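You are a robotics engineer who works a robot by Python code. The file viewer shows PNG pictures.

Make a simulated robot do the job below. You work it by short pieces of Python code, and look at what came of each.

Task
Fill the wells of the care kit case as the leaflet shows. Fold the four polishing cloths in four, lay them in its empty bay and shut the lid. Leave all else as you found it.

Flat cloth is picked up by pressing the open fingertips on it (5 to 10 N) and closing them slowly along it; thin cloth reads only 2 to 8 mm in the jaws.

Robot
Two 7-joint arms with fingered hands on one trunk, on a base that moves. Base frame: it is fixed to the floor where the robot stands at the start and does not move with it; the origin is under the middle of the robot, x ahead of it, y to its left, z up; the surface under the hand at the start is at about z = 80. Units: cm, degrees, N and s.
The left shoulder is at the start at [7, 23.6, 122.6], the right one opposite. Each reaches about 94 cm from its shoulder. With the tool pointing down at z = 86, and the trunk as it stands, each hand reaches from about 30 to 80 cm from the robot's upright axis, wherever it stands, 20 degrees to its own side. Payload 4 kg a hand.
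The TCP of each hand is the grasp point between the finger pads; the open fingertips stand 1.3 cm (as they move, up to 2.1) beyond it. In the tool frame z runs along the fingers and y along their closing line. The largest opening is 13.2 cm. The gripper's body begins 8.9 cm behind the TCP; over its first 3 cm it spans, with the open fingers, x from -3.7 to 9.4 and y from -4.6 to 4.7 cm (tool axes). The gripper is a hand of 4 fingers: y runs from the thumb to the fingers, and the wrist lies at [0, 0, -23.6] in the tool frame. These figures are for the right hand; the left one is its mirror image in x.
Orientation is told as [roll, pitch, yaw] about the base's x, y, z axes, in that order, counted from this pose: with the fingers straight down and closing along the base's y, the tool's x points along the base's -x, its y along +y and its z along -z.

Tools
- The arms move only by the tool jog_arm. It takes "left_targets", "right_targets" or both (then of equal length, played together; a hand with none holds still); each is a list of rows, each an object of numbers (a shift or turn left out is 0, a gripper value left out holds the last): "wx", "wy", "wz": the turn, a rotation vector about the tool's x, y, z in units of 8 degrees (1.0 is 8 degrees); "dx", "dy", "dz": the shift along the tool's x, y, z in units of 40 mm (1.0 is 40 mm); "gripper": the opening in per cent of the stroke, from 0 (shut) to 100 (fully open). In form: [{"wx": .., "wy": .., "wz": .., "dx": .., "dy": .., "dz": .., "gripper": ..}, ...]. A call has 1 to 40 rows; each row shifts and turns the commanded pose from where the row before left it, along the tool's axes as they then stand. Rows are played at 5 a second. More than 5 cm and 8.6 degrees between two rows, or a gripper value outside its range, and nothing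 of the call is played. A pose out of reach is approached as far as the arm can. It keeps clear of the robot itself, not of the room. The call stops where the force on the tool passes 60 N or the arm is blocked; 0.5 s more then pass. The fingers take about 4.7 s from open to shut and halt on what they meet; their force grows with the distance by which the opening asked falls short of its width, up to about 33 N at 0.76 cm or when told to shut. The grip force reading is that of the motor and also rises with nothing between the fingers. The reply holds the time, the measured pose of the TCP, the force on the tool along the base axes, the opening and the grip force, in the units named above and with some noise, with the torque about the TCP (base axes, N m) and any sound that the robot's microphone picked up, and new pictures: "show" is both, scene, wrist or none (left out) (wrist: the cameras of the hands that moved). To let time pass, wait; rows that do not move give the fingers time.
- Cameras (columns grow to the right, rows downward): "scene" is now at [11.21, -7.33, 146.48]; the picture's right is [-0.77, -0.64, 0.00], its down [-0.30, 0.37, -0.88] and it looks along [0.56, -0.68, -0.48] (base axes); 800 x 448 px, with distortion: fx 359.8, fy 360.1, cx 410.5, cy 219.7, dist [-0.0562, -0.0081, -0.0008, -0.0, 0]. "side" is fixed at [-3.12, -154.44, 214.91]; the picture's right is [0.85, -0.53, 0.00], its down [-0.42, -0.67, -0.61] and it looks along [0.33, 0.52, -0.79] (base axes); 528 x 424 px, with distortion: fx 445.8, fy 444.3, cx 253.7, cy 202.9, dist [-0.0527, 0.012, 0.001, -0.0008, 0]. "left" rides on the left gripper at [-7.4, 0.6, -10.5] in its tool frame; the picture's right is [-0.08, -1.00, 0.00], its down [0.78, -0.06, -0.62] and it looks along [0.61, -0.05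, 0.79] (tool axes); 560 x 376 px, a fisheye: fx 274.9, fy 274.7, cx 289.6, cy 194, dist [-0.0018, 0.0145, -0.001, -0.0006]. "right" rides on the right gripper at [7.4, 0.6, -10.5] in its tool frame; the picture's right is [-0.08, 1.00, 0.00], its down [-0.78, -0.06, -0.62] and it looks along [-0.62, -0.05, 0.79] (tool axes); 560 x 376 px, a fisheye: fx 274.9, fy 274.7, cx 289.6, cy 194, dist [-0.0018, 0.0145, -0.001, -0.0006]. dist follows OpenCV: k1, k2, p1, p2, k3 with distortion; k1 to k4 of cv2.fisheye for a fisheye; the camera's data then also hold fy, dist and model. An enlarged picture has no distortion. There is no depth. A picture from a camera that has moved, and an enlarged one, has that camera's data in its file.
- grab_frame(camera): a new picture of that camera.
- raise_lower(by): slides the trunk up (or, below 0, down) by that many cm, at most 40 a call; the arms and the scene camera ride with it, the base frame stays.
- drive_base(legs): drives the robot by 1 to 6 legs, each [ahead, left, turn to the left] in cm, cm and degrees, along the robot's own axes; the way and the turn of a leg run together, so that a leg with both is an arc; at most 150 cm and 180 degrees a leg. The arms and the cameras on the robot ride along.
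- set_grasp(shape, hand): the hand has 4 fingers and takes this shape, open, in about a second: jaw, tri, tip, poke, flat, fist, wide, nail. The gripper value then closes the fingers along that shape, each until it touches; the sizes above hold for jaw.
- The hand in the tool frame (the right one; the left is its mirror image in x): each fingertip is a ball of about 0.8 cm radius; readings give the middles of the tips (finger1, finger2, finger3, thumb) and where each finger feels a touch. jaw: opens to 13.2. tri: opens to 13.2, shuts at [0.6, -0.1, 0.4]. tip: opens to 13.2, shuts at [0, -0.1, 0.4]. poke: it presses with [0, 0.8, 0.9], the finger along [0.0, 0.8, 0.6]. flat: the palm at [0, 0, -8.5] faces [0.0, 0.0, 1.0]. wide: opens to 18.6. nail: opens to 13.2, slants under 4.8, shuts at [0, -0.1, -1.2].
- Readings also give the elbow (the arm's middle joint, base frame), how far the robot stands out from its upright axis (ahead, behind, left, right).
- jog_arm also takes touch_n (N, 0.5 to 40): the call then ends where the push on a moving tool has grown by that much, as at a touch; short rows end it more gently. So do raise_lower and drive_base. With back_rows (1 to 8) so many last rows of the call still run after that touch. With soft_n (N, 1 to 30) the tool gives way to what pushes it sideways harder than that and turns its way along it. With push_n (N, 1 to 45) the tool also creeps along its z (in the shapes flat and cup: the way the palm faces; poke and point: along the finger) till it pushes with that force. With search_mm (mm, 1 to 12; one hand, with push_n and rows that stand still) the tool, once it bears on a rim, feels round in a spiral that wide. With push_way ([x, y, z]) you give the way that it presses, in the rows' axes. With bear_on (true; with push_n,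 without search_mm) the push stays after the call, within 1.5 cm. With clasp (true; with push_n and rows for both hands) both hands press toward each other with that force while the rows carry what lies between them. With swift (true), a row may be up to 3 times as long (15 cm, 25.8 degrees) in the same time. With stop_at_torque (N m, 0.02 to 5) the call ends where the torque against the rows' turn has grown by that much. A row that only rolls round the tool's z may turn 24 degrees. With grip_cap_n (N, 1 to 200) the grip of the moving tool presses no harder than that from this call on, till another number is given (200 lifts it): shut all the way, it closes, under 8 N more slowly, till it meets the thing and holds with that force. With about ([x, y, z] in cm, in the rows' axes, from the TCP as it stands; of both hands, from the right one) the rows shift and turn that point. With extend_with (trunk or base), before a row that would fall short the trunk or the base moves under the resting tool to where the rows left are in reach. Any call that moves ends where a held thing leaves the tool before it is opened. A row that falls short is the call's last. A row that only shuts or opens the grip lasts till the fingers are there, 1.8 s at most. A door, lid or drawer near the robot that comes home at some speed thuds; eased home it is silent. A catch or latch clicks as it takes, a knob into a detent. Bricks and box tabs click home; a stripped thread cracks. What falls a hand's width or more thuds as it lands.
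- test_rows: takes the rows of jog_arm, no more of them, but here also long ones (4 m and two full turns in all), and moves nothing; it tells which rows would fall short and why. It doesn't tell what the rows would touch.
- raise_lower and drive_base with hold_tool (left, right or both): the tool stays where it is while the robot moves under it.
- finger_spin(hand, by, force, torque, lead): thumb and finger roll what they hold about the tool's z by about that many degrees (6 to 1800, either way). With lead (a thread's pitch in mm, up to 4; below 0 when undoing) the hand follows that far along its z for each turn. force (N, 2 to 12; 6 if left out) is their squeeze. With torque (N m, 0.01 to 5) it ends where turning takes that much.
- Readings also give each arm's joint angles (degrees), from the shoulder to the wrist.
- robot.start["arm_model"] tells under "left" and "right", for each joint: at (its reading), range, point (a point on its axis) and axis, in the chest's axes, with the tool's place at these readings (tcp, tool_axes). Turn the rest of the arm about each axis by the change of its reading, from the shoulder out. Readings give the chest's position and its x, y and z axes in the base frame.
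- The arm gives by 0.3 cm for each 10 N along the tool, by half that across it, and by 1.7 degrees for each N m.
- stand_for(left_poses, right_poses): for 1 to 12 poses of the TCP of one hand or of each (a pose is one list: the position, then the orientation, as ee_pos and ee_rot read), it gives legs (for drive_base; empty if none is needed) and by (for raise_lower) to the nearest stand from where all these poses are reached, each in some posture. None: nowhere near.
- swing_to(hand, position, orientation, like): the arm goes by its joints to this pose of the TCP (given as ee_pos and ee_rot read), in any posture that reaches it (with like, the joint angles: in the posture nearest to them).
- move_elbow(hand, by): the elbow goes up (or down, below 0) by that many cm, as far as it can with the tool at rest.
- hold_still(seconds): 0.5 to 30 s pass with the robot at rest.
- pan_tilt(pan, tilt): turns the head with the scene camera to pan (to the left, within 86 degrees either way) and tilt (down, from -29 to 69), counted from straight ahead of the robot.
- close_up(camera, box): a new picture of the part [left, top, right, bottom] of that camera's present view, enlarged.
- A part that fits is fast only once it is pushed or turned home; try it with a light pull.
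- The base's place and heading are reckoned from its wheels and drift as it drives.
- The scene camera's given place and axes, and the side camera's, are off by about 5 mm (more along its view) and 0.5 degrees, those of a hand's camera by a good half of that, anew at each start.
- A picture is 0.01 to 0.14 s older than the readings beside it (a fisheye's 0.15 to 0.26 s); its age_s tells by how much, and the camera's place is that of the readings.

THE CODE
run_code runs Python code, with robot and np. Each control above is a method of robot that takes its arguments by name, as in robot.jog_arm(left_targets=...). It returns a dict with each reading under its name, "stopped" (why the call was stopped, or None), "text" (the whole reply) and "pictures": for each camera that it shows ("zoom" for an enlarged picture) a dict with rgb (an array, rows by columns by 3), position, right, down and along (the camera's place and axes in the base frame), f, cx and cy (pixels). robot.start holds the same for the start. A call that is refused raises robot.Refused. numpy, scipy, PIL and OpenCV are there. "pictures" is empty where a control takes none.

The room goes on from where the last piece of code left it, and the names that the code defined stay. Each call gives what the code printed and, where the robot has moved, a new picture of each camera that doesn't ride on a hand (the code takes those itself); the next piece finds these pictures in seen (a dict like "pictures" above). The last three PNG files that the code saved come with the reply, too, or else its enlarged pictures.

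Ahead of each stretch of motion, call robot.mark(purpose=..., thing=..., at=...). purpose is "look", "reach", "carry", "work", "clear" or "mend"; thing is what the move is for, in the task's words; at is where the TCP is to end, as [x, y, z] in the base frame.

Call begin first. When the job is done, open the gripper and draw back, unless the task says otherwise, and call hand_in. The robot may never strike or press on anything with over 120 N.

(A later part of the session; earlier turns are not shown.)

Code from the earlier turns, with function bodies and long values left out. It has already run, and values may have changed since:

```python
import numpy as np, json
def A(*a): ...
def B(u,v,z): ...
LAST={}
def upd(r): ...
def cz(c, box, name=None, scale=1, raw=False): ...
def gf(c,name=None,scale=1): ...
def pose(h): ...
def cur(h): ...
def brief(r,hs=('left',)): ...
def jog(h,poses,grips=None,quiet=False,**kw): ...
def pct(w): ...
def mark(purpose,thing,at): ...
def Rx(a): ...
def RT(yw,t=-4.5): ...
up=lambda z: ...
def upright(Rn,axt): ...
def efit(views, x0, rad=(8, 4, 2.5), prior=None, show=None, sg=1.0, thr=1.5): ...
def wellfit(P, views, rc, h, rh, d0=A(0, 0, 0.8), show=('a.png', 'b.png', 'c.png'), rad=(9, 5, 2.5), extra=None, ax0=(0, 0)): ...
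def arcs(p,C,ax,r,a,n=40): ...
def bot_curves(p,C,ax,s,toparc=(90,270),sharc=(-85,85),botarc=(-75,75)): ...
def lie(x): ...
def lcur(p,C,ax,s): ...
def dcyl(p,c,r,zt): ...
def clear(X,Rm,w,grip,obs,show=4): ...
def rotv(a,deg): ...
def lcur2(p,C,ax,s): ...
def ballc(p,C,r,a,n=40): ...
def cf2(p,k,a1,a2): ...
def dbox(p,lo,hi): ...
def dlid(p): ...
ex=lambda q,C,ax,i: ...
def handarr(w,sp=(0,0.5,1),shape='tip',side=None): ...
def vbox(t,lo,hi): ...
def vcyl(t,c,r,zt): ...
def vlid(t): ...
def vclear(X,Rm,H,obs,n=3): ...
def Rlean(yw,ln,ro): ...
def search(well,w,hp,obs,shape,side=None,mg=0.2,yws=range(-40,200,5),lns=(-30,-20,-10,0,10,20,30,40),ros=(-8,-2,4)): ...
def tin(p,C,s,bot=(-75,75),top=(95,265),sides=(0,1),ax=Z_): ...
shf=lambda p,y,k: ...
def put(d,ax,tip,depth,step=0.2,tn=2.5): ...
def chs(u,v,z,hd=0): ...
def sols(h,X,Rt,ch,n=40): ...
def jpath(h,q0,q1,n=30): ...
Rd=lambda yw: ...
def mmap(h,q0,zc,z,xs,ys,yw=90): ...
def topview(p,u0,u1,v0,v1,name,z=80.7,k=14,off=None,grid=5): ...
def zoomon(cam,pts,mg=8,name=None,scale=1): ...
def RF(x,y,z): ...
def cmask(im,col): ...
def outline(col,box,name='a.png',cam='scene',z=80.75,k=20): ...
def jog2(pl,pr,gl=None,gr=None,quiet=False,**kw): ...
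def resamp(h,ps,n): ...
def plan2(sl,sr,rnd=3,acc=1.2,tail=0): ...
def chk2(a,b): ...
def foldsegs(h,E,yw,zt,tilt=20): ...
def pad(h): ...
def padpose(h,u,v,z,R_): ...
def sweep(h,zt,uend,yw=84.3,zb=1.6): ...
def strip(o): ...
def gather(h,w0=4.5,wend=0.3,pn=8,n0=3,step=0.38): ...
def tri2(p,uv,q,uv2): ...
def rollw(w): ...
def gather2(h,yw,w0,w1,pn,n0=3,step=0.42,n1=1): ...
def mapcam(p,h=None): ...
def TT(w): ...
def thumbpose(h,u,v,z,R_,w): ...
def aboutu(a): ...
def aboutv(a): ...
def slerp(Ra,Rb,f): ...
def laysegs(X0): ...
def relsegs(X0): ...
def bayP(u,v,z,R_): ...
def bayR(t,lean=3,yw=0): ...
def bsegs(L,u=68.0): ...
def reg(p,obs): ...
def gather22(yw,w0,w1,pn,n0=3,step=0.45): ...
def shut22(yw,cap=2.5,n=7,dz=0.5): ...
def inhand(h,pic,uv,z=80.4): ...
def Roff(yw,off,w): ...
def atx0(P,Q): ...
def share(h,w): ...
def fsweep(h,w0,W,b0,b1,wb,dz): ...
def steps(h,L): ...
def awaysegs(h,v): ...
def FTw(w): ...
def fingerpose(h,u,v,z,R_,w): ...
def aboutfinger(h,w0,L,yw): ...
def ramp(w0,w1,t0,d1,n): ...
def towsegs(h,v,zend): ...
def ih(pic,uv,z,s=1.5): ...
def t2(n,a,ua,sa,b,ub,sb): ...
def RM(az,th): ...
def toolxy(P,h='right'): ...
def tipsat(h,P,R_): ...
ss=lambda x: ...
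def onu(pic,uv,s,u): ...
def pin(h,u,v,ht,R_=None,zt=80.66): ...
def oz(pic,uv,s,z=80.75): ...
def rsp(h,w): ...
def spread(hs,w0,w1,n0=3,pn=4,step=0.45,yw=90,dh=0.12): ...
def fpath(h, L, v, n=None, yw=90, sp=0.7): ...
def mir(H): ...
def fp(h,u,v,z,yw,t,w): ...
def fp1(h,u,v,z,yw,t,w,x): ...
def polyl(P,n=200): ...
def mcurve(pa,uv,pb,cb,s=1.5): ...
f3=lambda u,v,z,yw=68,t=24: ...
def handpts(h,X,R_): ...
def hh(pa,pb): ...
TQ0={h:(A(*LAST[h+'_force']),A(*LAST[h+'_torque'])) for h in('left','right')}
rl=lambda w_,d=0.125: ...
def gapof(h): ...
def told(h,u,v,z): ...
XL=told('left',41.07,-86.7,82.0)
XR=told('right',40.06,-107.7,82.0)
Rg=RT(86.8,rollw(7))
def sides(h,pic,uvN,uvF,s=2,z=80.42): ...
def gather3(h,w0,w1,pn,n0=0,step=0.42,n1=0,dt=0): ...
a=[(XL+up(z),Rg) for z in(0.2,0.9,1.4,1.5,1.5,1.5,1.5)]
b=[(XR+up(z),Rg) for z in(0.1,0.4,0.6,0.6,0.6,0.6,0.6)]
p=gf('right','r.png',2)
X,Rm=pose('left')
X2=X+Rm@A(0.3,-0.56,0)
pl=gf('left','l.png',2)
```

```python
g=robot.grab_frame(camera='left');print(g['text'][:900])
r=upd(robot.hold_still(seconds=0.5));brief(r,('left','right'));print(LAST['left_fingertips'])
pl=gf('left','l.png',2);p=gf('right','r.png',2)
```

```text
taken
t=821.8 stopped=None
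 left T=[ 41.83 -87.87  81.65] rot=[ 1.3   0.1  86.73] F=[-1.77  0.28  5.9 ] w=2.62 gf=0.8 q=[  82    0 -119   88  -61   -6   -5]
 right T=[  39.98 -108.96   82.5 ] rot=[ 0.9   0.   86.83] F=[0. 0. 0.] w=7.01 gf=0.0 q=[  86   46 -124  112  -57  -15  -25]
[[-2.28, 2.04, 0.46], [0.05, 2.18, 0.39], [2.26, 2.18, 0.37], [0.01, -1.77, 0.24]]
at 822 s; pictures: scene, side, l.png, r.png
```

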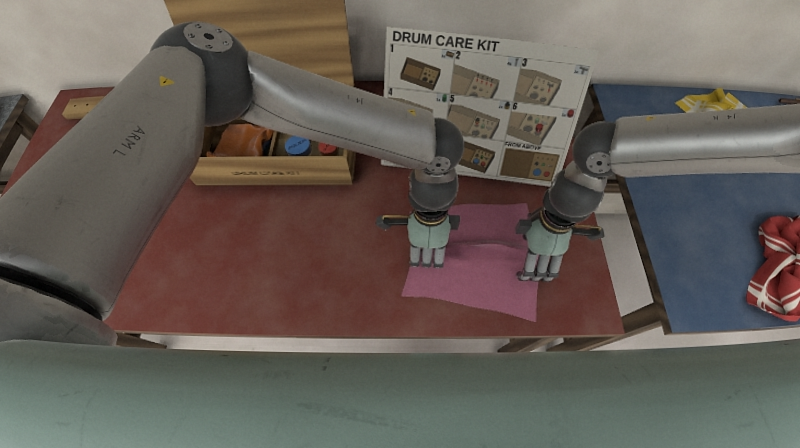

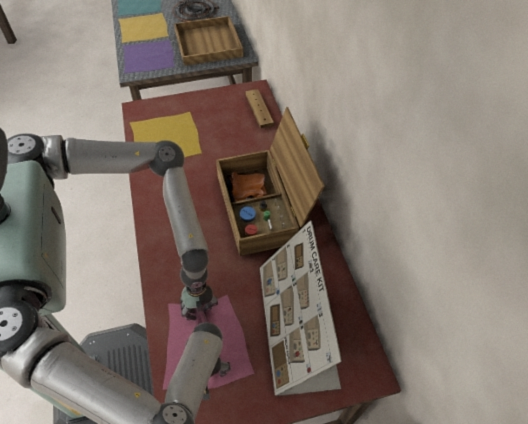

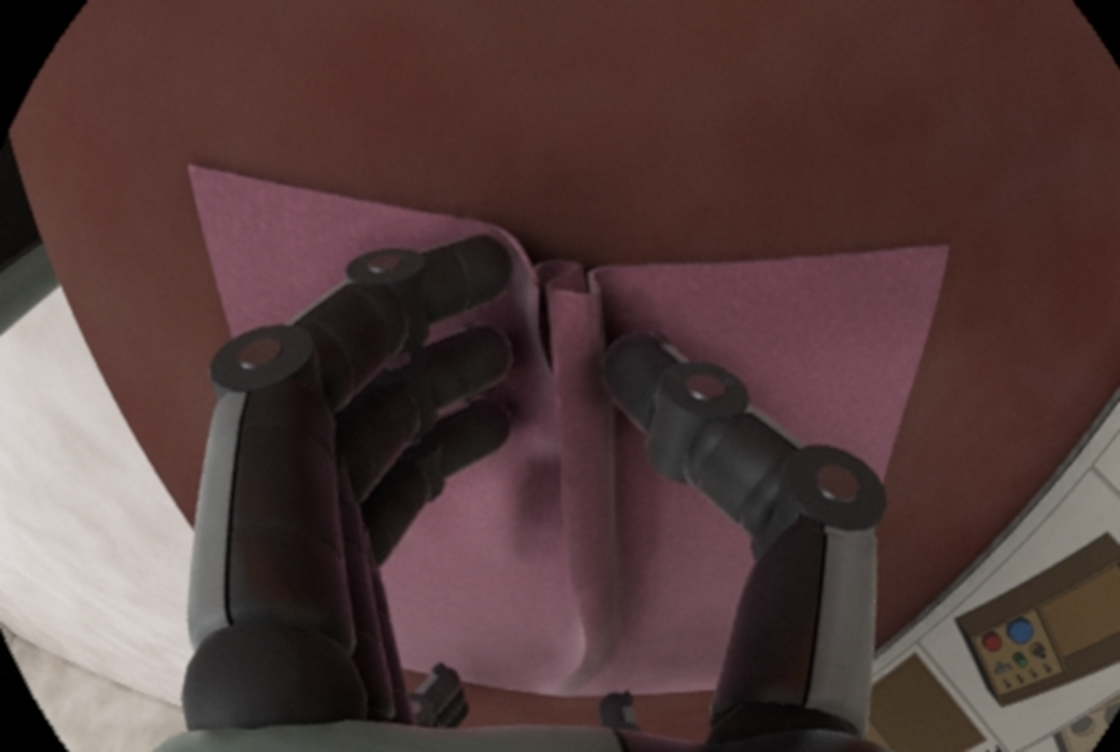

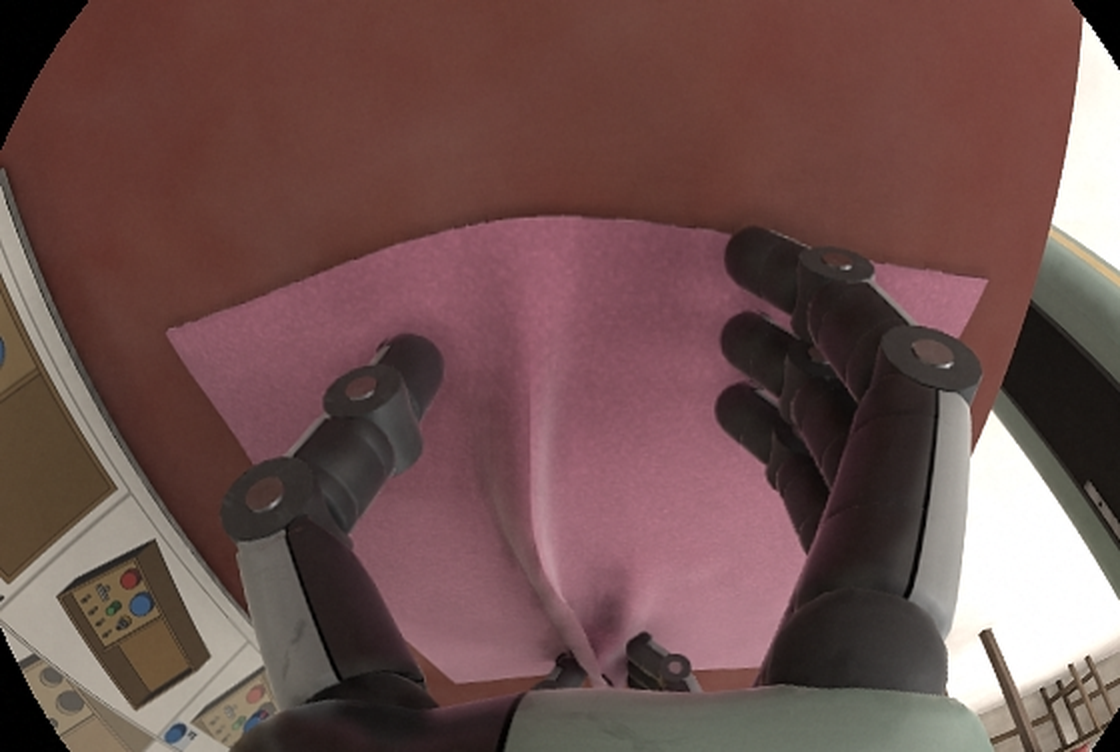

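```python
sides('left',pl,(188,164),(949,245));sides('right',p,(990,281),(166,329))
z=cz('left',[215,90,345,220],'lz.png');z2=cz('right',[220,230,360,350],'rz.png')
share('left',2.6)
```

```text
left near (tool x,y,z) [-4.75  9.91  1.45] far [-4.19 -9.49  1.01] centre y 0.21 len 19.41
right near (tool x,y,z) [ 0.76 13.26  2.29] far [  1.66 -13.43   1.87] centre y -0.08 len 26.71
left Fz 5.2 Fy 1.1 centre of pressure y -1.9 of +- 2.2 [[-2.28, 2.04, 0.46], [0.05, 2.18, 0.39], [2.26, 2.18, 0.37], [0.01, -1.77, 0.24]]
at 822 s; pictures: lz.png, rz.png
```

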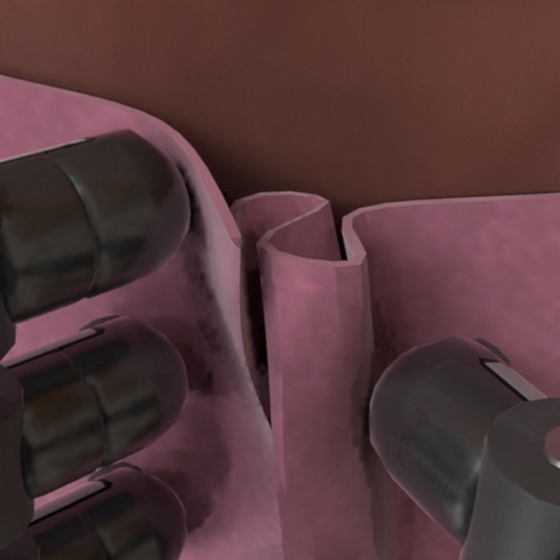

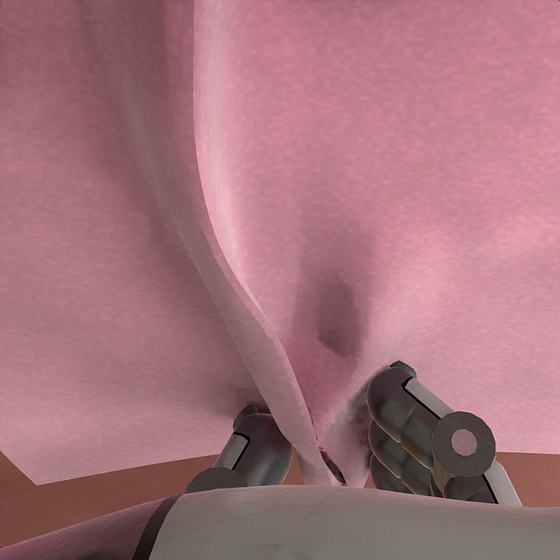

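```python
X,Rm=pose('right');X2=X+Rm@A(-0.8,-0.05,0);X2[2]=81.8
mark('reach','pink polishing cloth',X2)
R6=RT(86.8,rollw(6))
r=jog('right',[((X+X2)/2+up(0.1),R6),(X2+up(0.15),R6),(X2,R6)],[pct(6.4),pct(6),pct(6)],quiet=True)
mark('work','pink polishing cloth',X2)
r=gather2('right',86.8,6,1.8,6,n0=4,n1=2);share('right',1.8)
pl=gf('left','l.png',2);p=gf('right','r.png',2)
```

```text
t=826.5 stopped=None
 right T=[  40.12 -108.06   81.44] rot=[ 2.4   0.   86.83] F=[-0.83 -0.68  9.6 ] w=0.86 gf=1.8 q=[  84   44 -123  109  -57  -13  -25]
 right joints allow a turn about the tool's z of: [200.0, -150.0]
[[2.26, 0.92, 0.43], [0.04, 1.21, 0.38], [-2.36, 1.02, 0.35], [-0.02, -0.81, 0.04]]
right Fz 9.1 Fy 1.1 centre of pressure y 0.1 of +- 1.9 [[2.26, 0.92, 0.43], [0.04, 1.21, 0.38], [-2.36, 1.02, 0.35], [-0.02, -0.81, 0.04]]
at 826 s; pictures: scene, side, l.png, r.png
```

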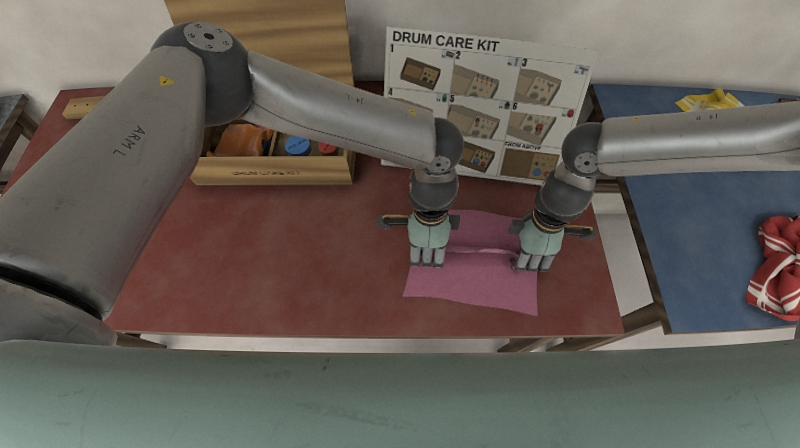

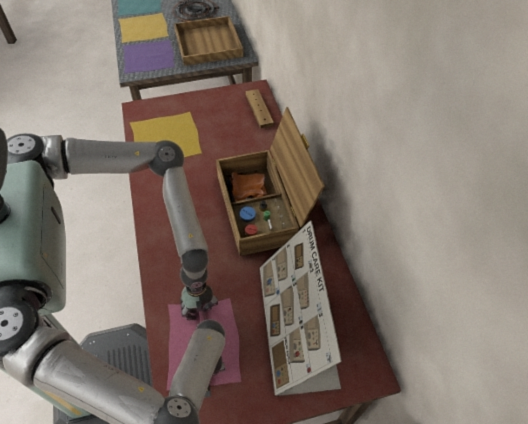

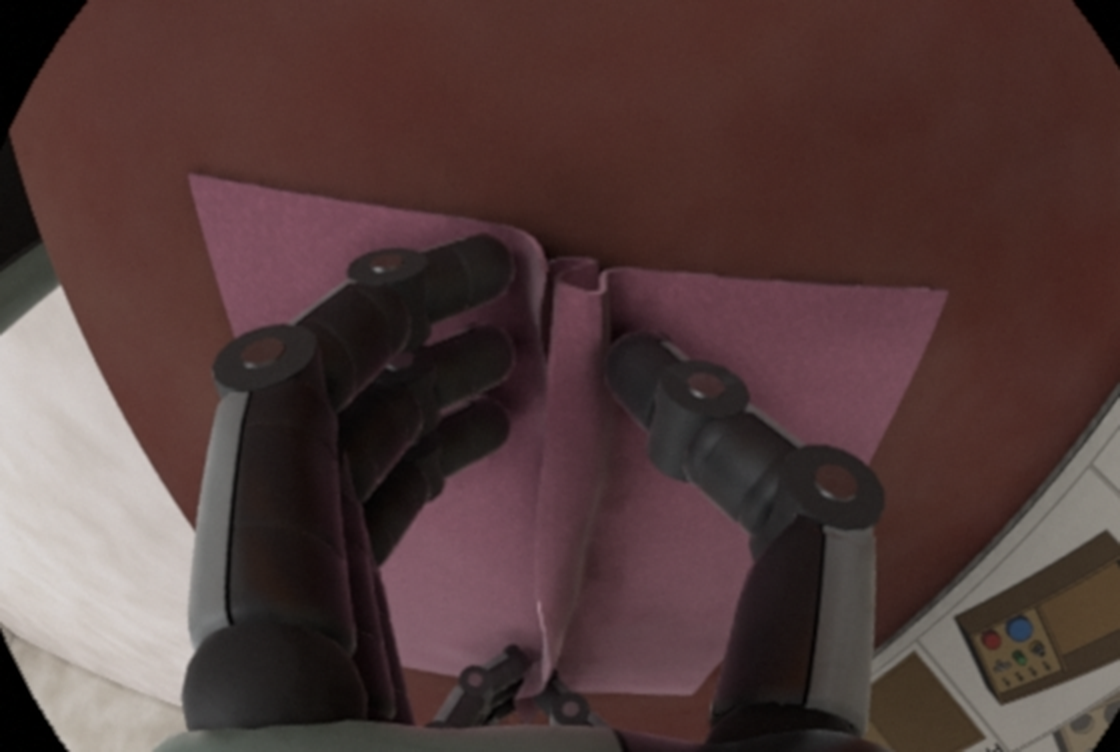

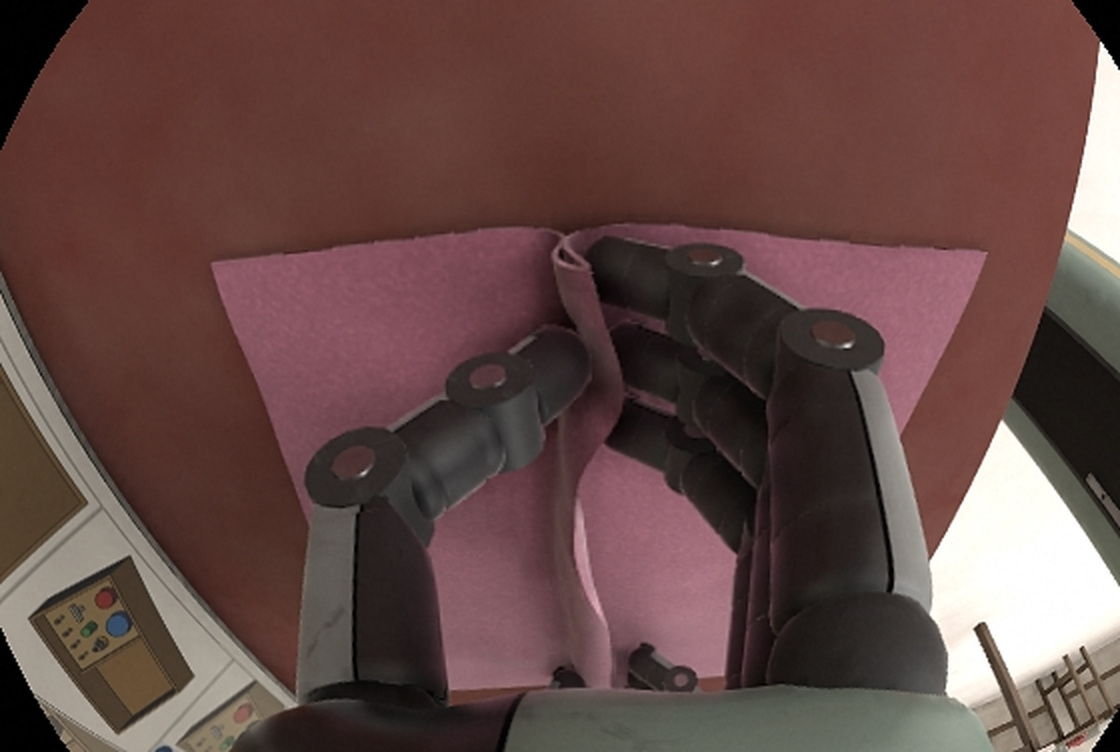

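```python
sides('left',pl,(189,174),(948,292));sides('right',p,(988,252),(212,263))
z=cz('left',[215,100,365,350],'lz.png');z2=cz('right',[215,100,365,350],'rz.png')
print(gapof('right'),gapof('left'))
z3=zoomon('scene',[B(28,-80,80.7),B(55,-112,80.7),B(28,-112,80.7),B(55,-80,80.7)],name='sz.png')
```

```text
left near (tool x,y,z) [-4.48  9.95  1.45] far [ -2.85 -10.12   1.04] centre y -0.08 len 20.14
right near (tool x,y,z) [ 2.13 12.11  1.53] far [ 3.92 -9.25  0.63] centre y 1.43 len 21.45
0.45 2.25
at 826 s; pictures: lz.png, rz.png, sz.png
```

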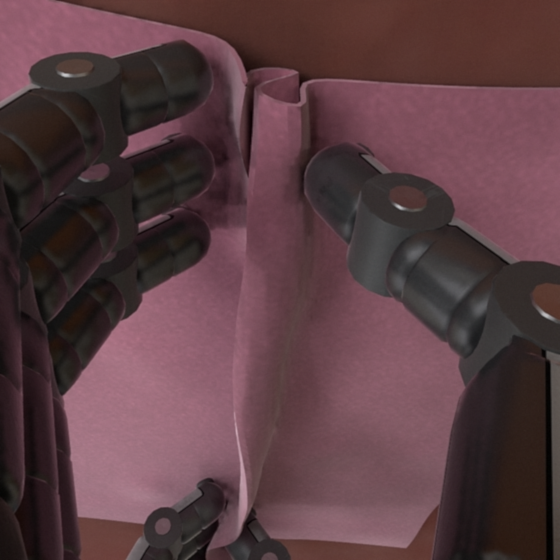

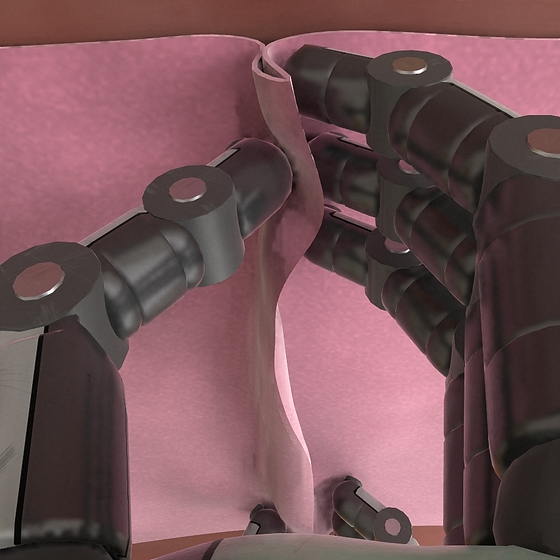

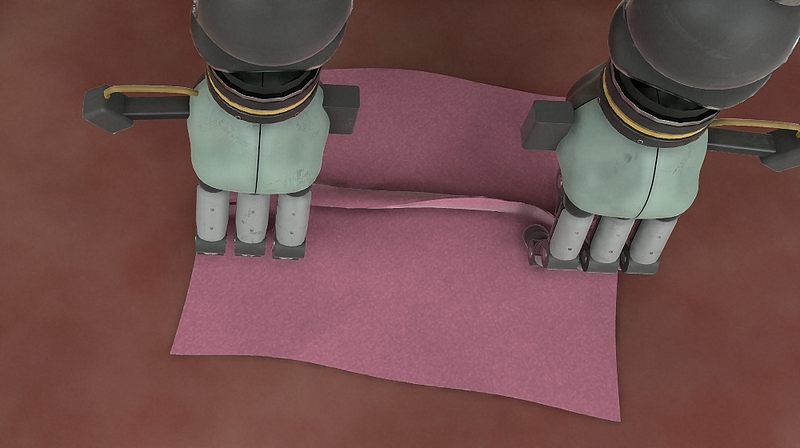

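```python
X,Rm=cur('right');ey=Rm[:,1].copy();ey[2]=0
mark('mend','pink polishing cloth',X-ey*1.0)
ps=[(X-ey*d+up(z),Rm) for d,z in((0.2,0.03),(0.5,0.08),(0.8,0.12),(1.0,0.15),(1.0,0.15),(1.0,0.15))]
r=jog('right',ps,[pct(w) for w in(2.2,2.6,2.6,2.6,2.6,2.6)]);share('right',2.6)
p=gf('right','r.png',2);pl=gf('left','l.png',2)
```

```text
t=828.2 stopped=None
 right T=[  41.07 -108.15   81.32] rot=[ 2.3   0.1  86.83] F=[-0.09  0.29  3.5 ] w=1.63 gf=5.8 q=[  84   43 -123  108  -57  -12  -25]
 right joints allow a turn about the tool's z of: [200.0, -150.0]
right Fz 3.0 Fy 0.1 centre of pressure y 0.6 of +- 2.2 [[2.32, 1.23, 0.3], [0.0, 1.21, 0.25], [-2.26, 1.33, 0.32], [0.0, -0.6, -0.16]]
at 829 s; pictures: scene, side, r.png, l.png
```

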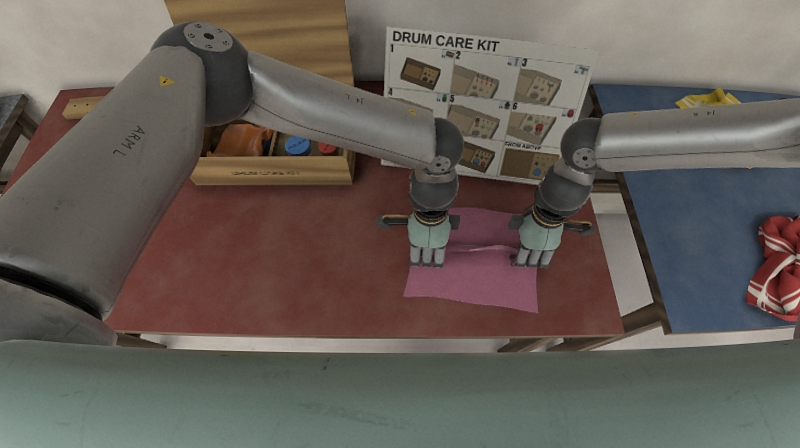

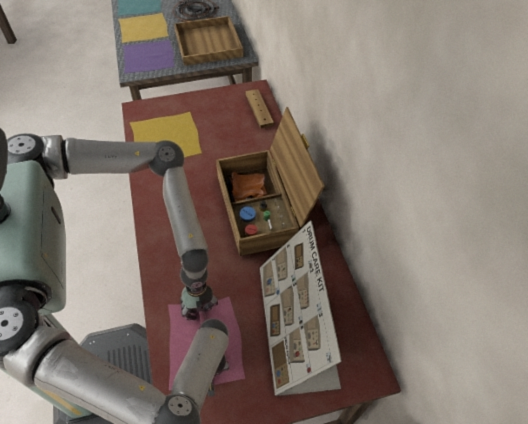

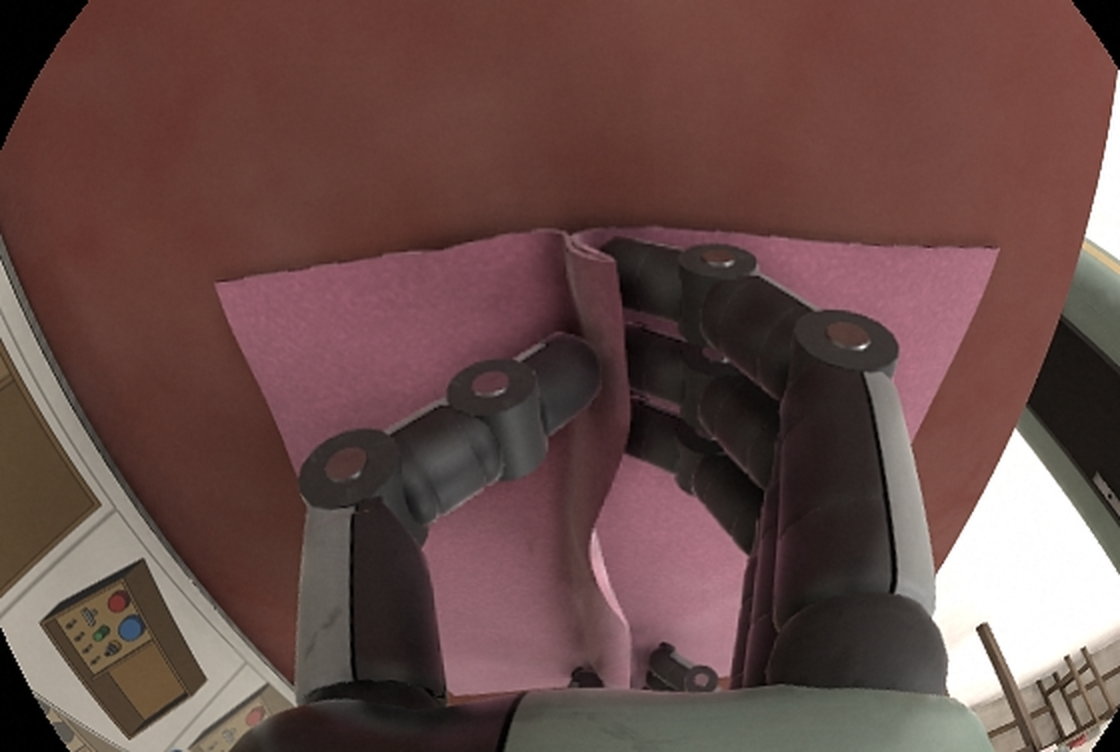

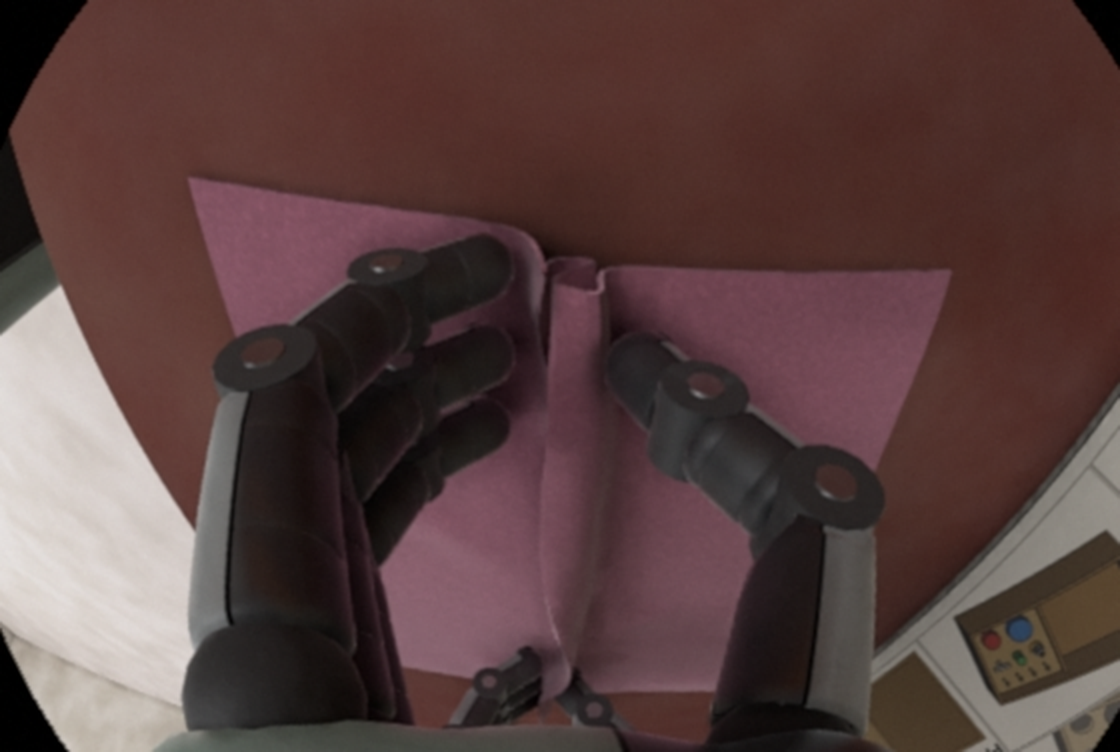

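```python
X,Rm=cur('right');ey=Rm[:,1].copy();ey[2]=0;ey/=np.linalg.norm(ey)
R5=RT(86.8,-6);X1=X+ey*0.5;X1[2]=82.45
mark('mend','pink polishing cloth',X1-ey*2.2)
ps=[(X+up(0.5),Rm),(X+ey*0.2+up(0.9),RT(86.8,-3.5)),(X1,RT(86.8,-5)),(X1,R5),(X1,R5),(X1,R5),(X1,R5)]
r=jog('right',ps,[pct(w) for w in(2.6,3.4,4.4,5.4,6.2,6.2,6.2)]);print(LAST['right_fingertips'])
TQ0['right']=(A(*LAST['right_force']),A(*LAST['right_torque']))
p=gf('right','r.png',2)
```

```text
t=831.0 stopped=None
 right T=[  40.6  -108.14   82.04] rot=[ 5.8   0.1  86.83] F=[-0.16  0.16  0.  ] w=6.08 gf=0.0 q=[  85   42 -122  107  -59   -8  -25]
 right joints allow a turn about the tool's z of: [200.0, -150.0]
[[2.38, 3.84, 0.45], [-0.03, 3.76, 0.46], [-2.24, 3.91, 0.49], [0.01, -3.97, 0.31]]
at 831 s; pictures: scene, side, r.png
```

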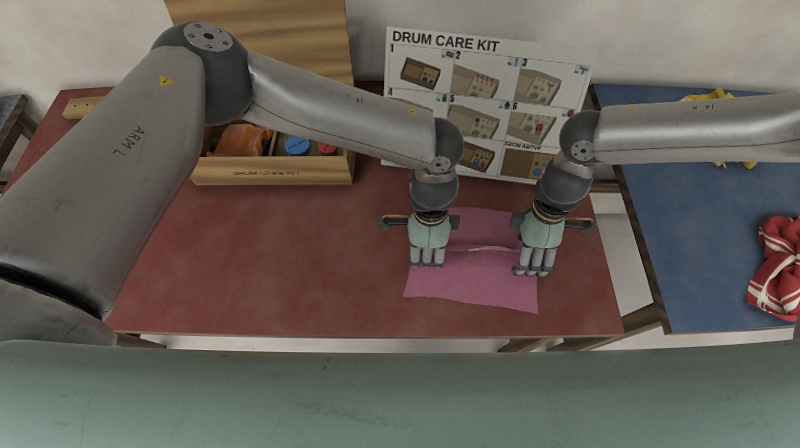

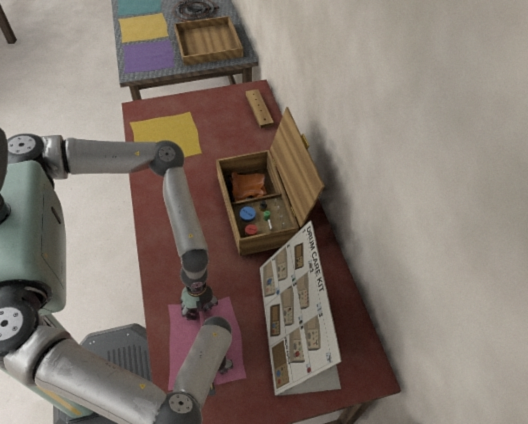

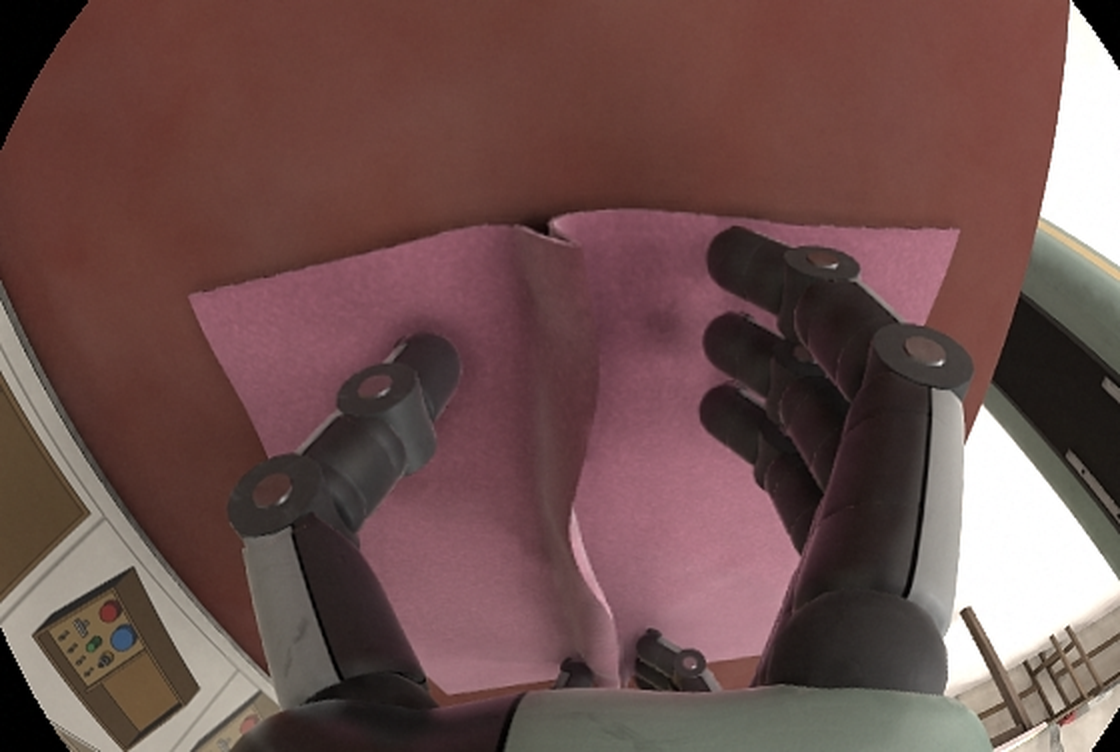

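```python
sides('right',p,(961,230),(188,296))
X,Rm=cur('right')
ps=[(X-up(0.1),Rm)]*3+[(X-up(0.1)-ey*d,Rm) for d in(0.3,0.7,1.1,1.5,1.9,2.2,2.2)]
r=jog('right',ps,push_n=3.5);share('right',6.1)
p=gf('right','r.png',2);pl=gf('left','l.png',2)
```

```text
right near (tool x,y,z) [ 2.22 11.97  2.85] far [  3.17 -10.52   0.57] centre y 0.73 len 22.63
t=833.2 stopped=None
 right T=[  42.79 -108.26   81.98] rot=[ 5.5   0.1  86.83] F=[-1.13  0.27  4.4 ] w=6.24 gf=0.0 q=[  85   41 -122  102  -59   -6  -27]
 right joints allow a turn about the tool's z of: [210.0, -150.0]
right Fz 4.4 Fy 1.4 centre of pressure y -4.21 of +- 4.0 [[2.38, 3.84, 0.45], [-0.03, 3.76, 0.46], [-2.24, 3.91, 0.49], [0.0, -4.11, 0.33]]
at 833 s; pictures: scene, side, r.png, l.png
```

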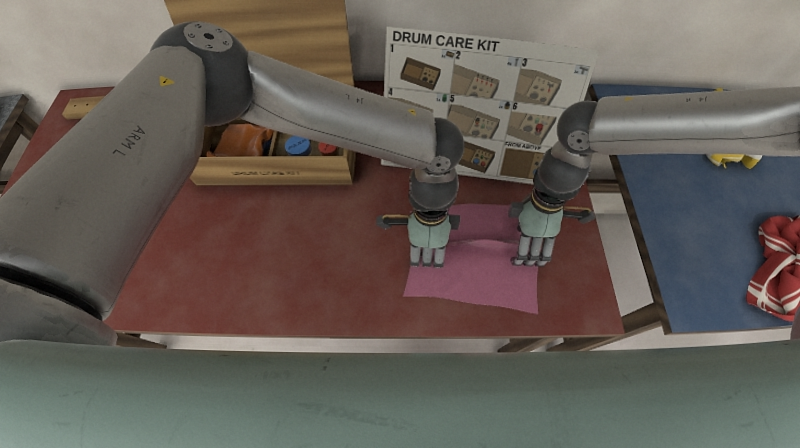

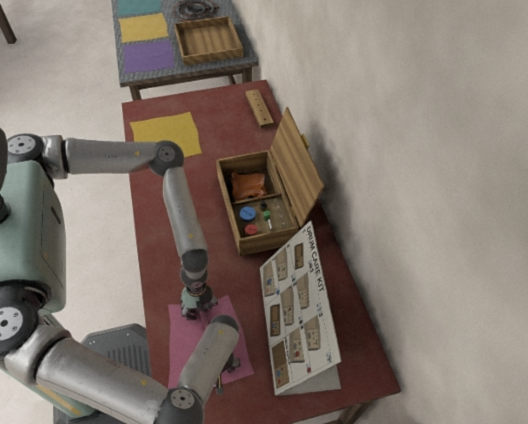

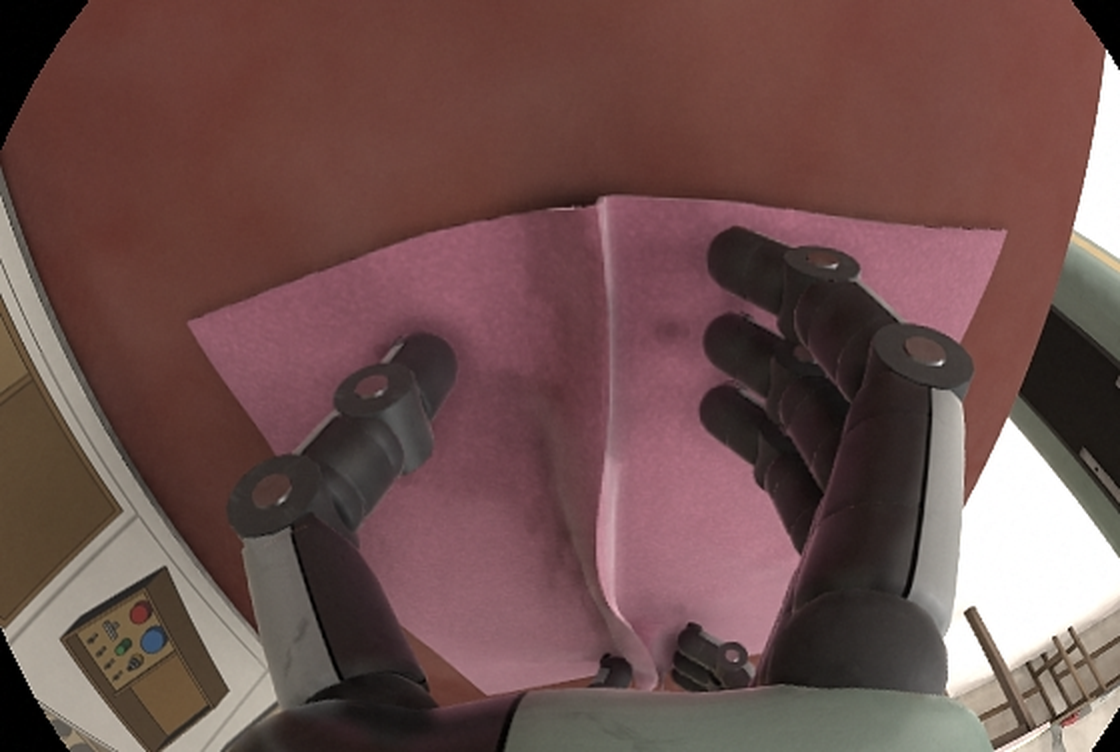

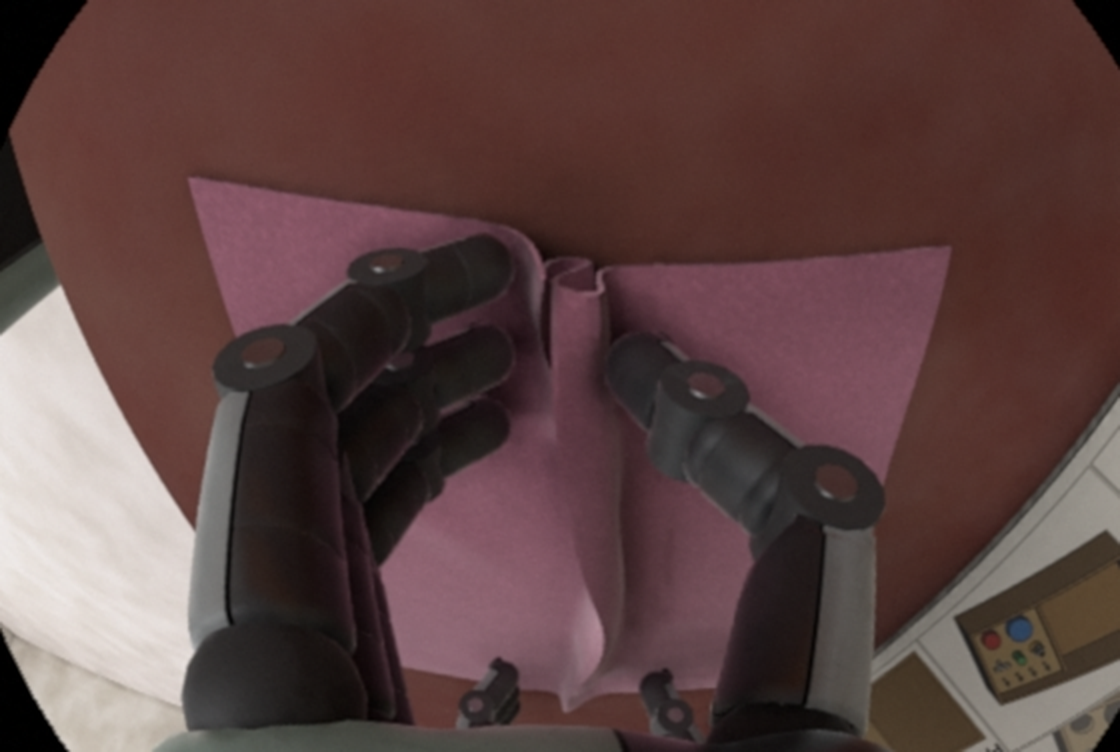

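```python
o=sides('right',p,(1007,231),(186,322));sides('right',p,(612,196),(520,213))
z=cz('left',[245,300,345,376],'lz.png');z2=cz('right',[240,70,350,180],'rz.png')
z3=zoomon('scene',[B(36,-95,80.7),B(50,-114,80.7),B(36,-114,80.7),B(50,-95,80.7)],name='sz.png')
```

```text
right near (tool x,y,z) [ 2.23 14.05  2.92] far [  2.41 -10.98   0.51] centre y 1.54 len 25.15
right near (tool x,y,z) [3.7  1.11 1.68] far [ 3.55 -1.06  1.47] centre y 0.03 len 2.19
at 833 s; pictures: lz.png, rz.png, sz.png
```

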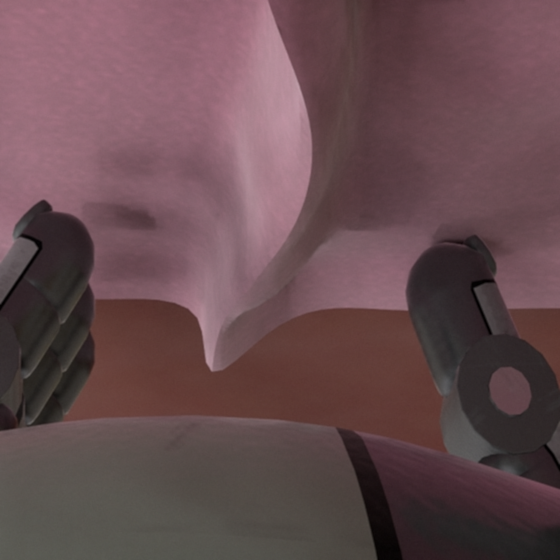

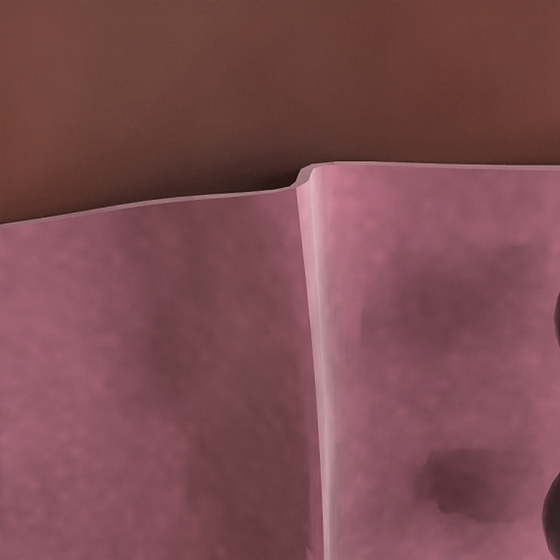

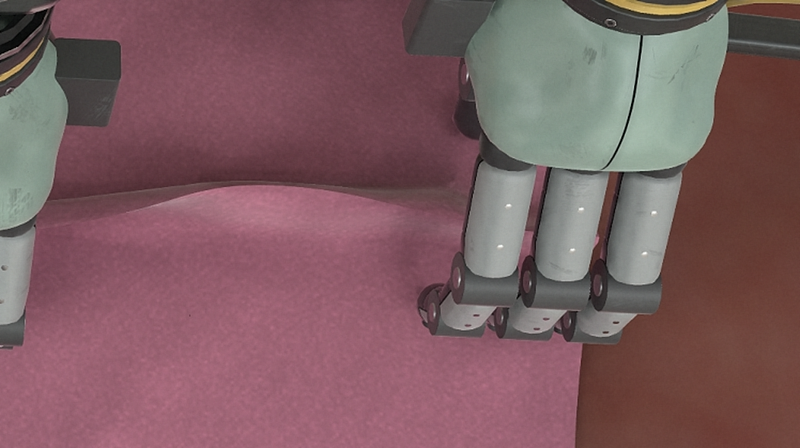

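```python
X,Rm=cur('right');Xm=X+Rm@A(0,1.45,1.35);X1=Xm.copy();X1[2]=81.85;X1+=Rm[:,0]*0.2
R3=RT(86.8,rollw(3.4)+0.5);X1-=A(*(R3@A(0,0,1.35))[:2],0)
mark('reach','pink polishing cloth',X1)
Xa=X+up(0.5)
ps=[(Xa,Rm),((Xa+X1)/2+up(0.35),RT(86.8,-3.5)),(X1+up(0.6),R3),(X1+up(0.55),R3),(X1+up(0.45),R3),(X1+up(0.2),R3),(X1+up(0.15),R3)]
r=jog('right',ps,[pct(w) for w in(6.1,5.2,4.3,3.5,3.5,3.5,3.5)]);print(LAST['right_fingertips'])
TQ0['right']=(A(*LAST['right_force']),A(*LAST['right_torque']))
p=gf('right','r.png',2)
```

```text
t=835.3 stopped=None
 right T=[  41.17 -108.36   81.91] rot=[ 1.6  -0.3  86.93] F=[-0.25  0.13  0.2 ] w=3.46 gf=0.1 q=[  85   44 -122  109  -57  -13  -26]
 right joints allow a turn about the tool's z of: [200.0, -150.0]
[[2.35, 2.61, 0.48], [0.05, 2.5, 0.47], [-2.38, 2.46, 0.59], [0.02, -2.71, 0.32]]
at 835 s; pictures: scene, side, r.png
```

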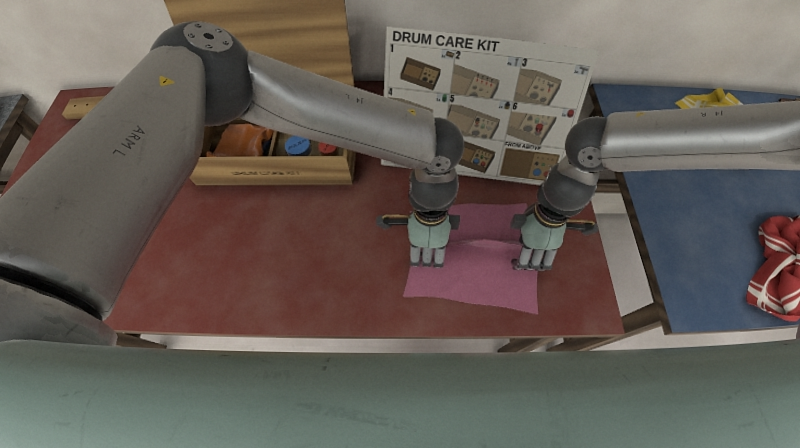

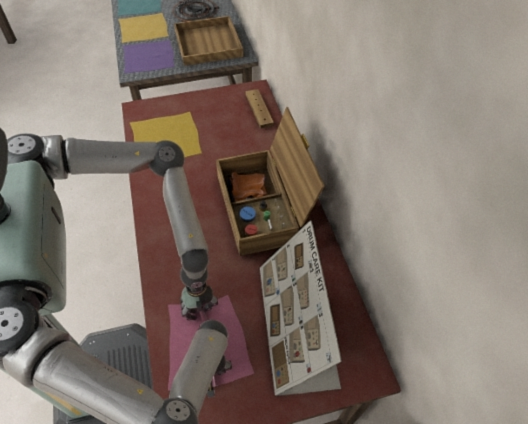

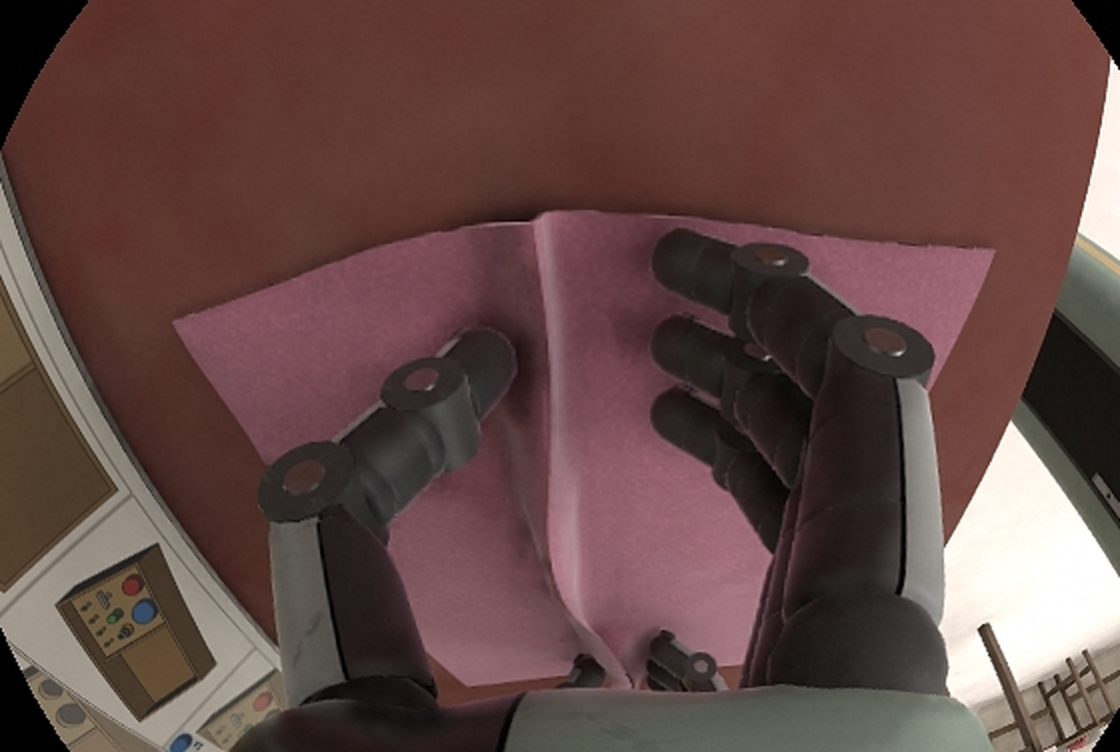

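```python
sides('right',p,(996,250),(172,322))
mark('work','pink polishing cloth',X1-up(.2))
X,Rm=cur('right');r=jog('right',[(X-up(0.2),Rm)]*4,push_n=6);share('right',3.5)
```

```text
right near (tool x,y,z) [ 2.04 12.72  1.84] far [  2.19 -12.23   1.14] centre y 0.25 len 24.96
t=836.6 stopped=None
 right T=[  41.22 -108.35   81.59] rot=[ 1.2  -0.1  86.83] F=[-1.17 -0.27  8.4 ] w=3.46 gf=0.0 q=[  84   44 -122  109  -57  -14  -26]
 right_touch: [-, -, -, [0.08, -2.92, 1.39]]
 right joints allow a turn about the tool's z of: [200.0, -150.0]
right Fz 8.2 Fy 1.1 centre of pressure y -1.12 of +- 2.7 [[2.35, 2.61, 0.48], [0.05, 2.5, 0.47], [-2.38, 2.46, 0.59], [-0.02, -2.57, 0.26]]
at 837 s; pictures: scene, side
```

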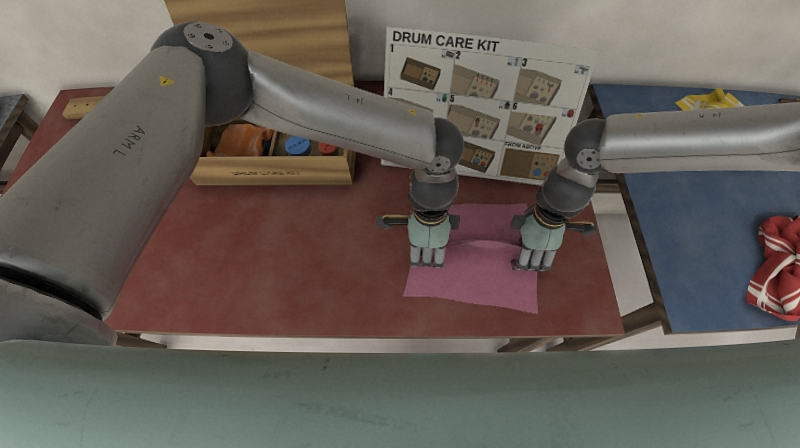

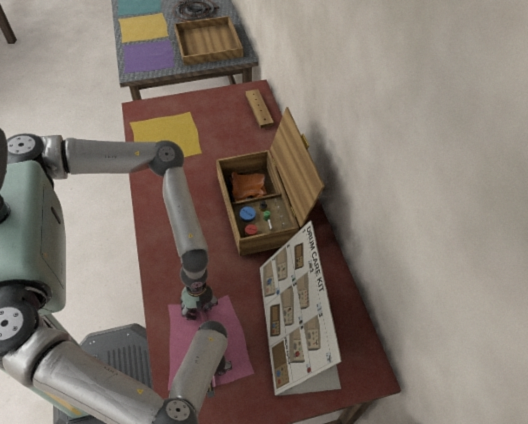

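```python
X,Rm=cur('right');R4=Rm@Rx(0.9)
W=[None,None,3.1,2.75,2.4,2.05,1.7,None,None]
r=jog('right',[(X,R4)]*len(W),[None if w is None else pct(w) for w in W],push_n=6.5,grip_cap_n=200);share('right',1.6)
p=gf('right','r.png',2);pl=gf('left','l.png',2)
```

```text
t=840.9 stopped=None
 right T=[  41.2  -108.34   81.48] rot=[ 0.6  -0.2  86.83] F=[-0.23 -0.28  9.4 ] w=0.9 gf=0.7 q=[  84   45 -122  109  -56  -15  -26]
 right joints allow a turn about the tool's z of: [200.0, -150.0]
right Fz 9.2 Fy 0.0 centre of pressure y 0.71 of +- 1.8 [[2.31, 0.92, 0.39], [-0.02, 1.17, 0.36], [-2.32, 1.09, 0.42], [0.01, -0.99, 0.16]]
at 841 s; pictures: scene, side, r.png, l.png
```

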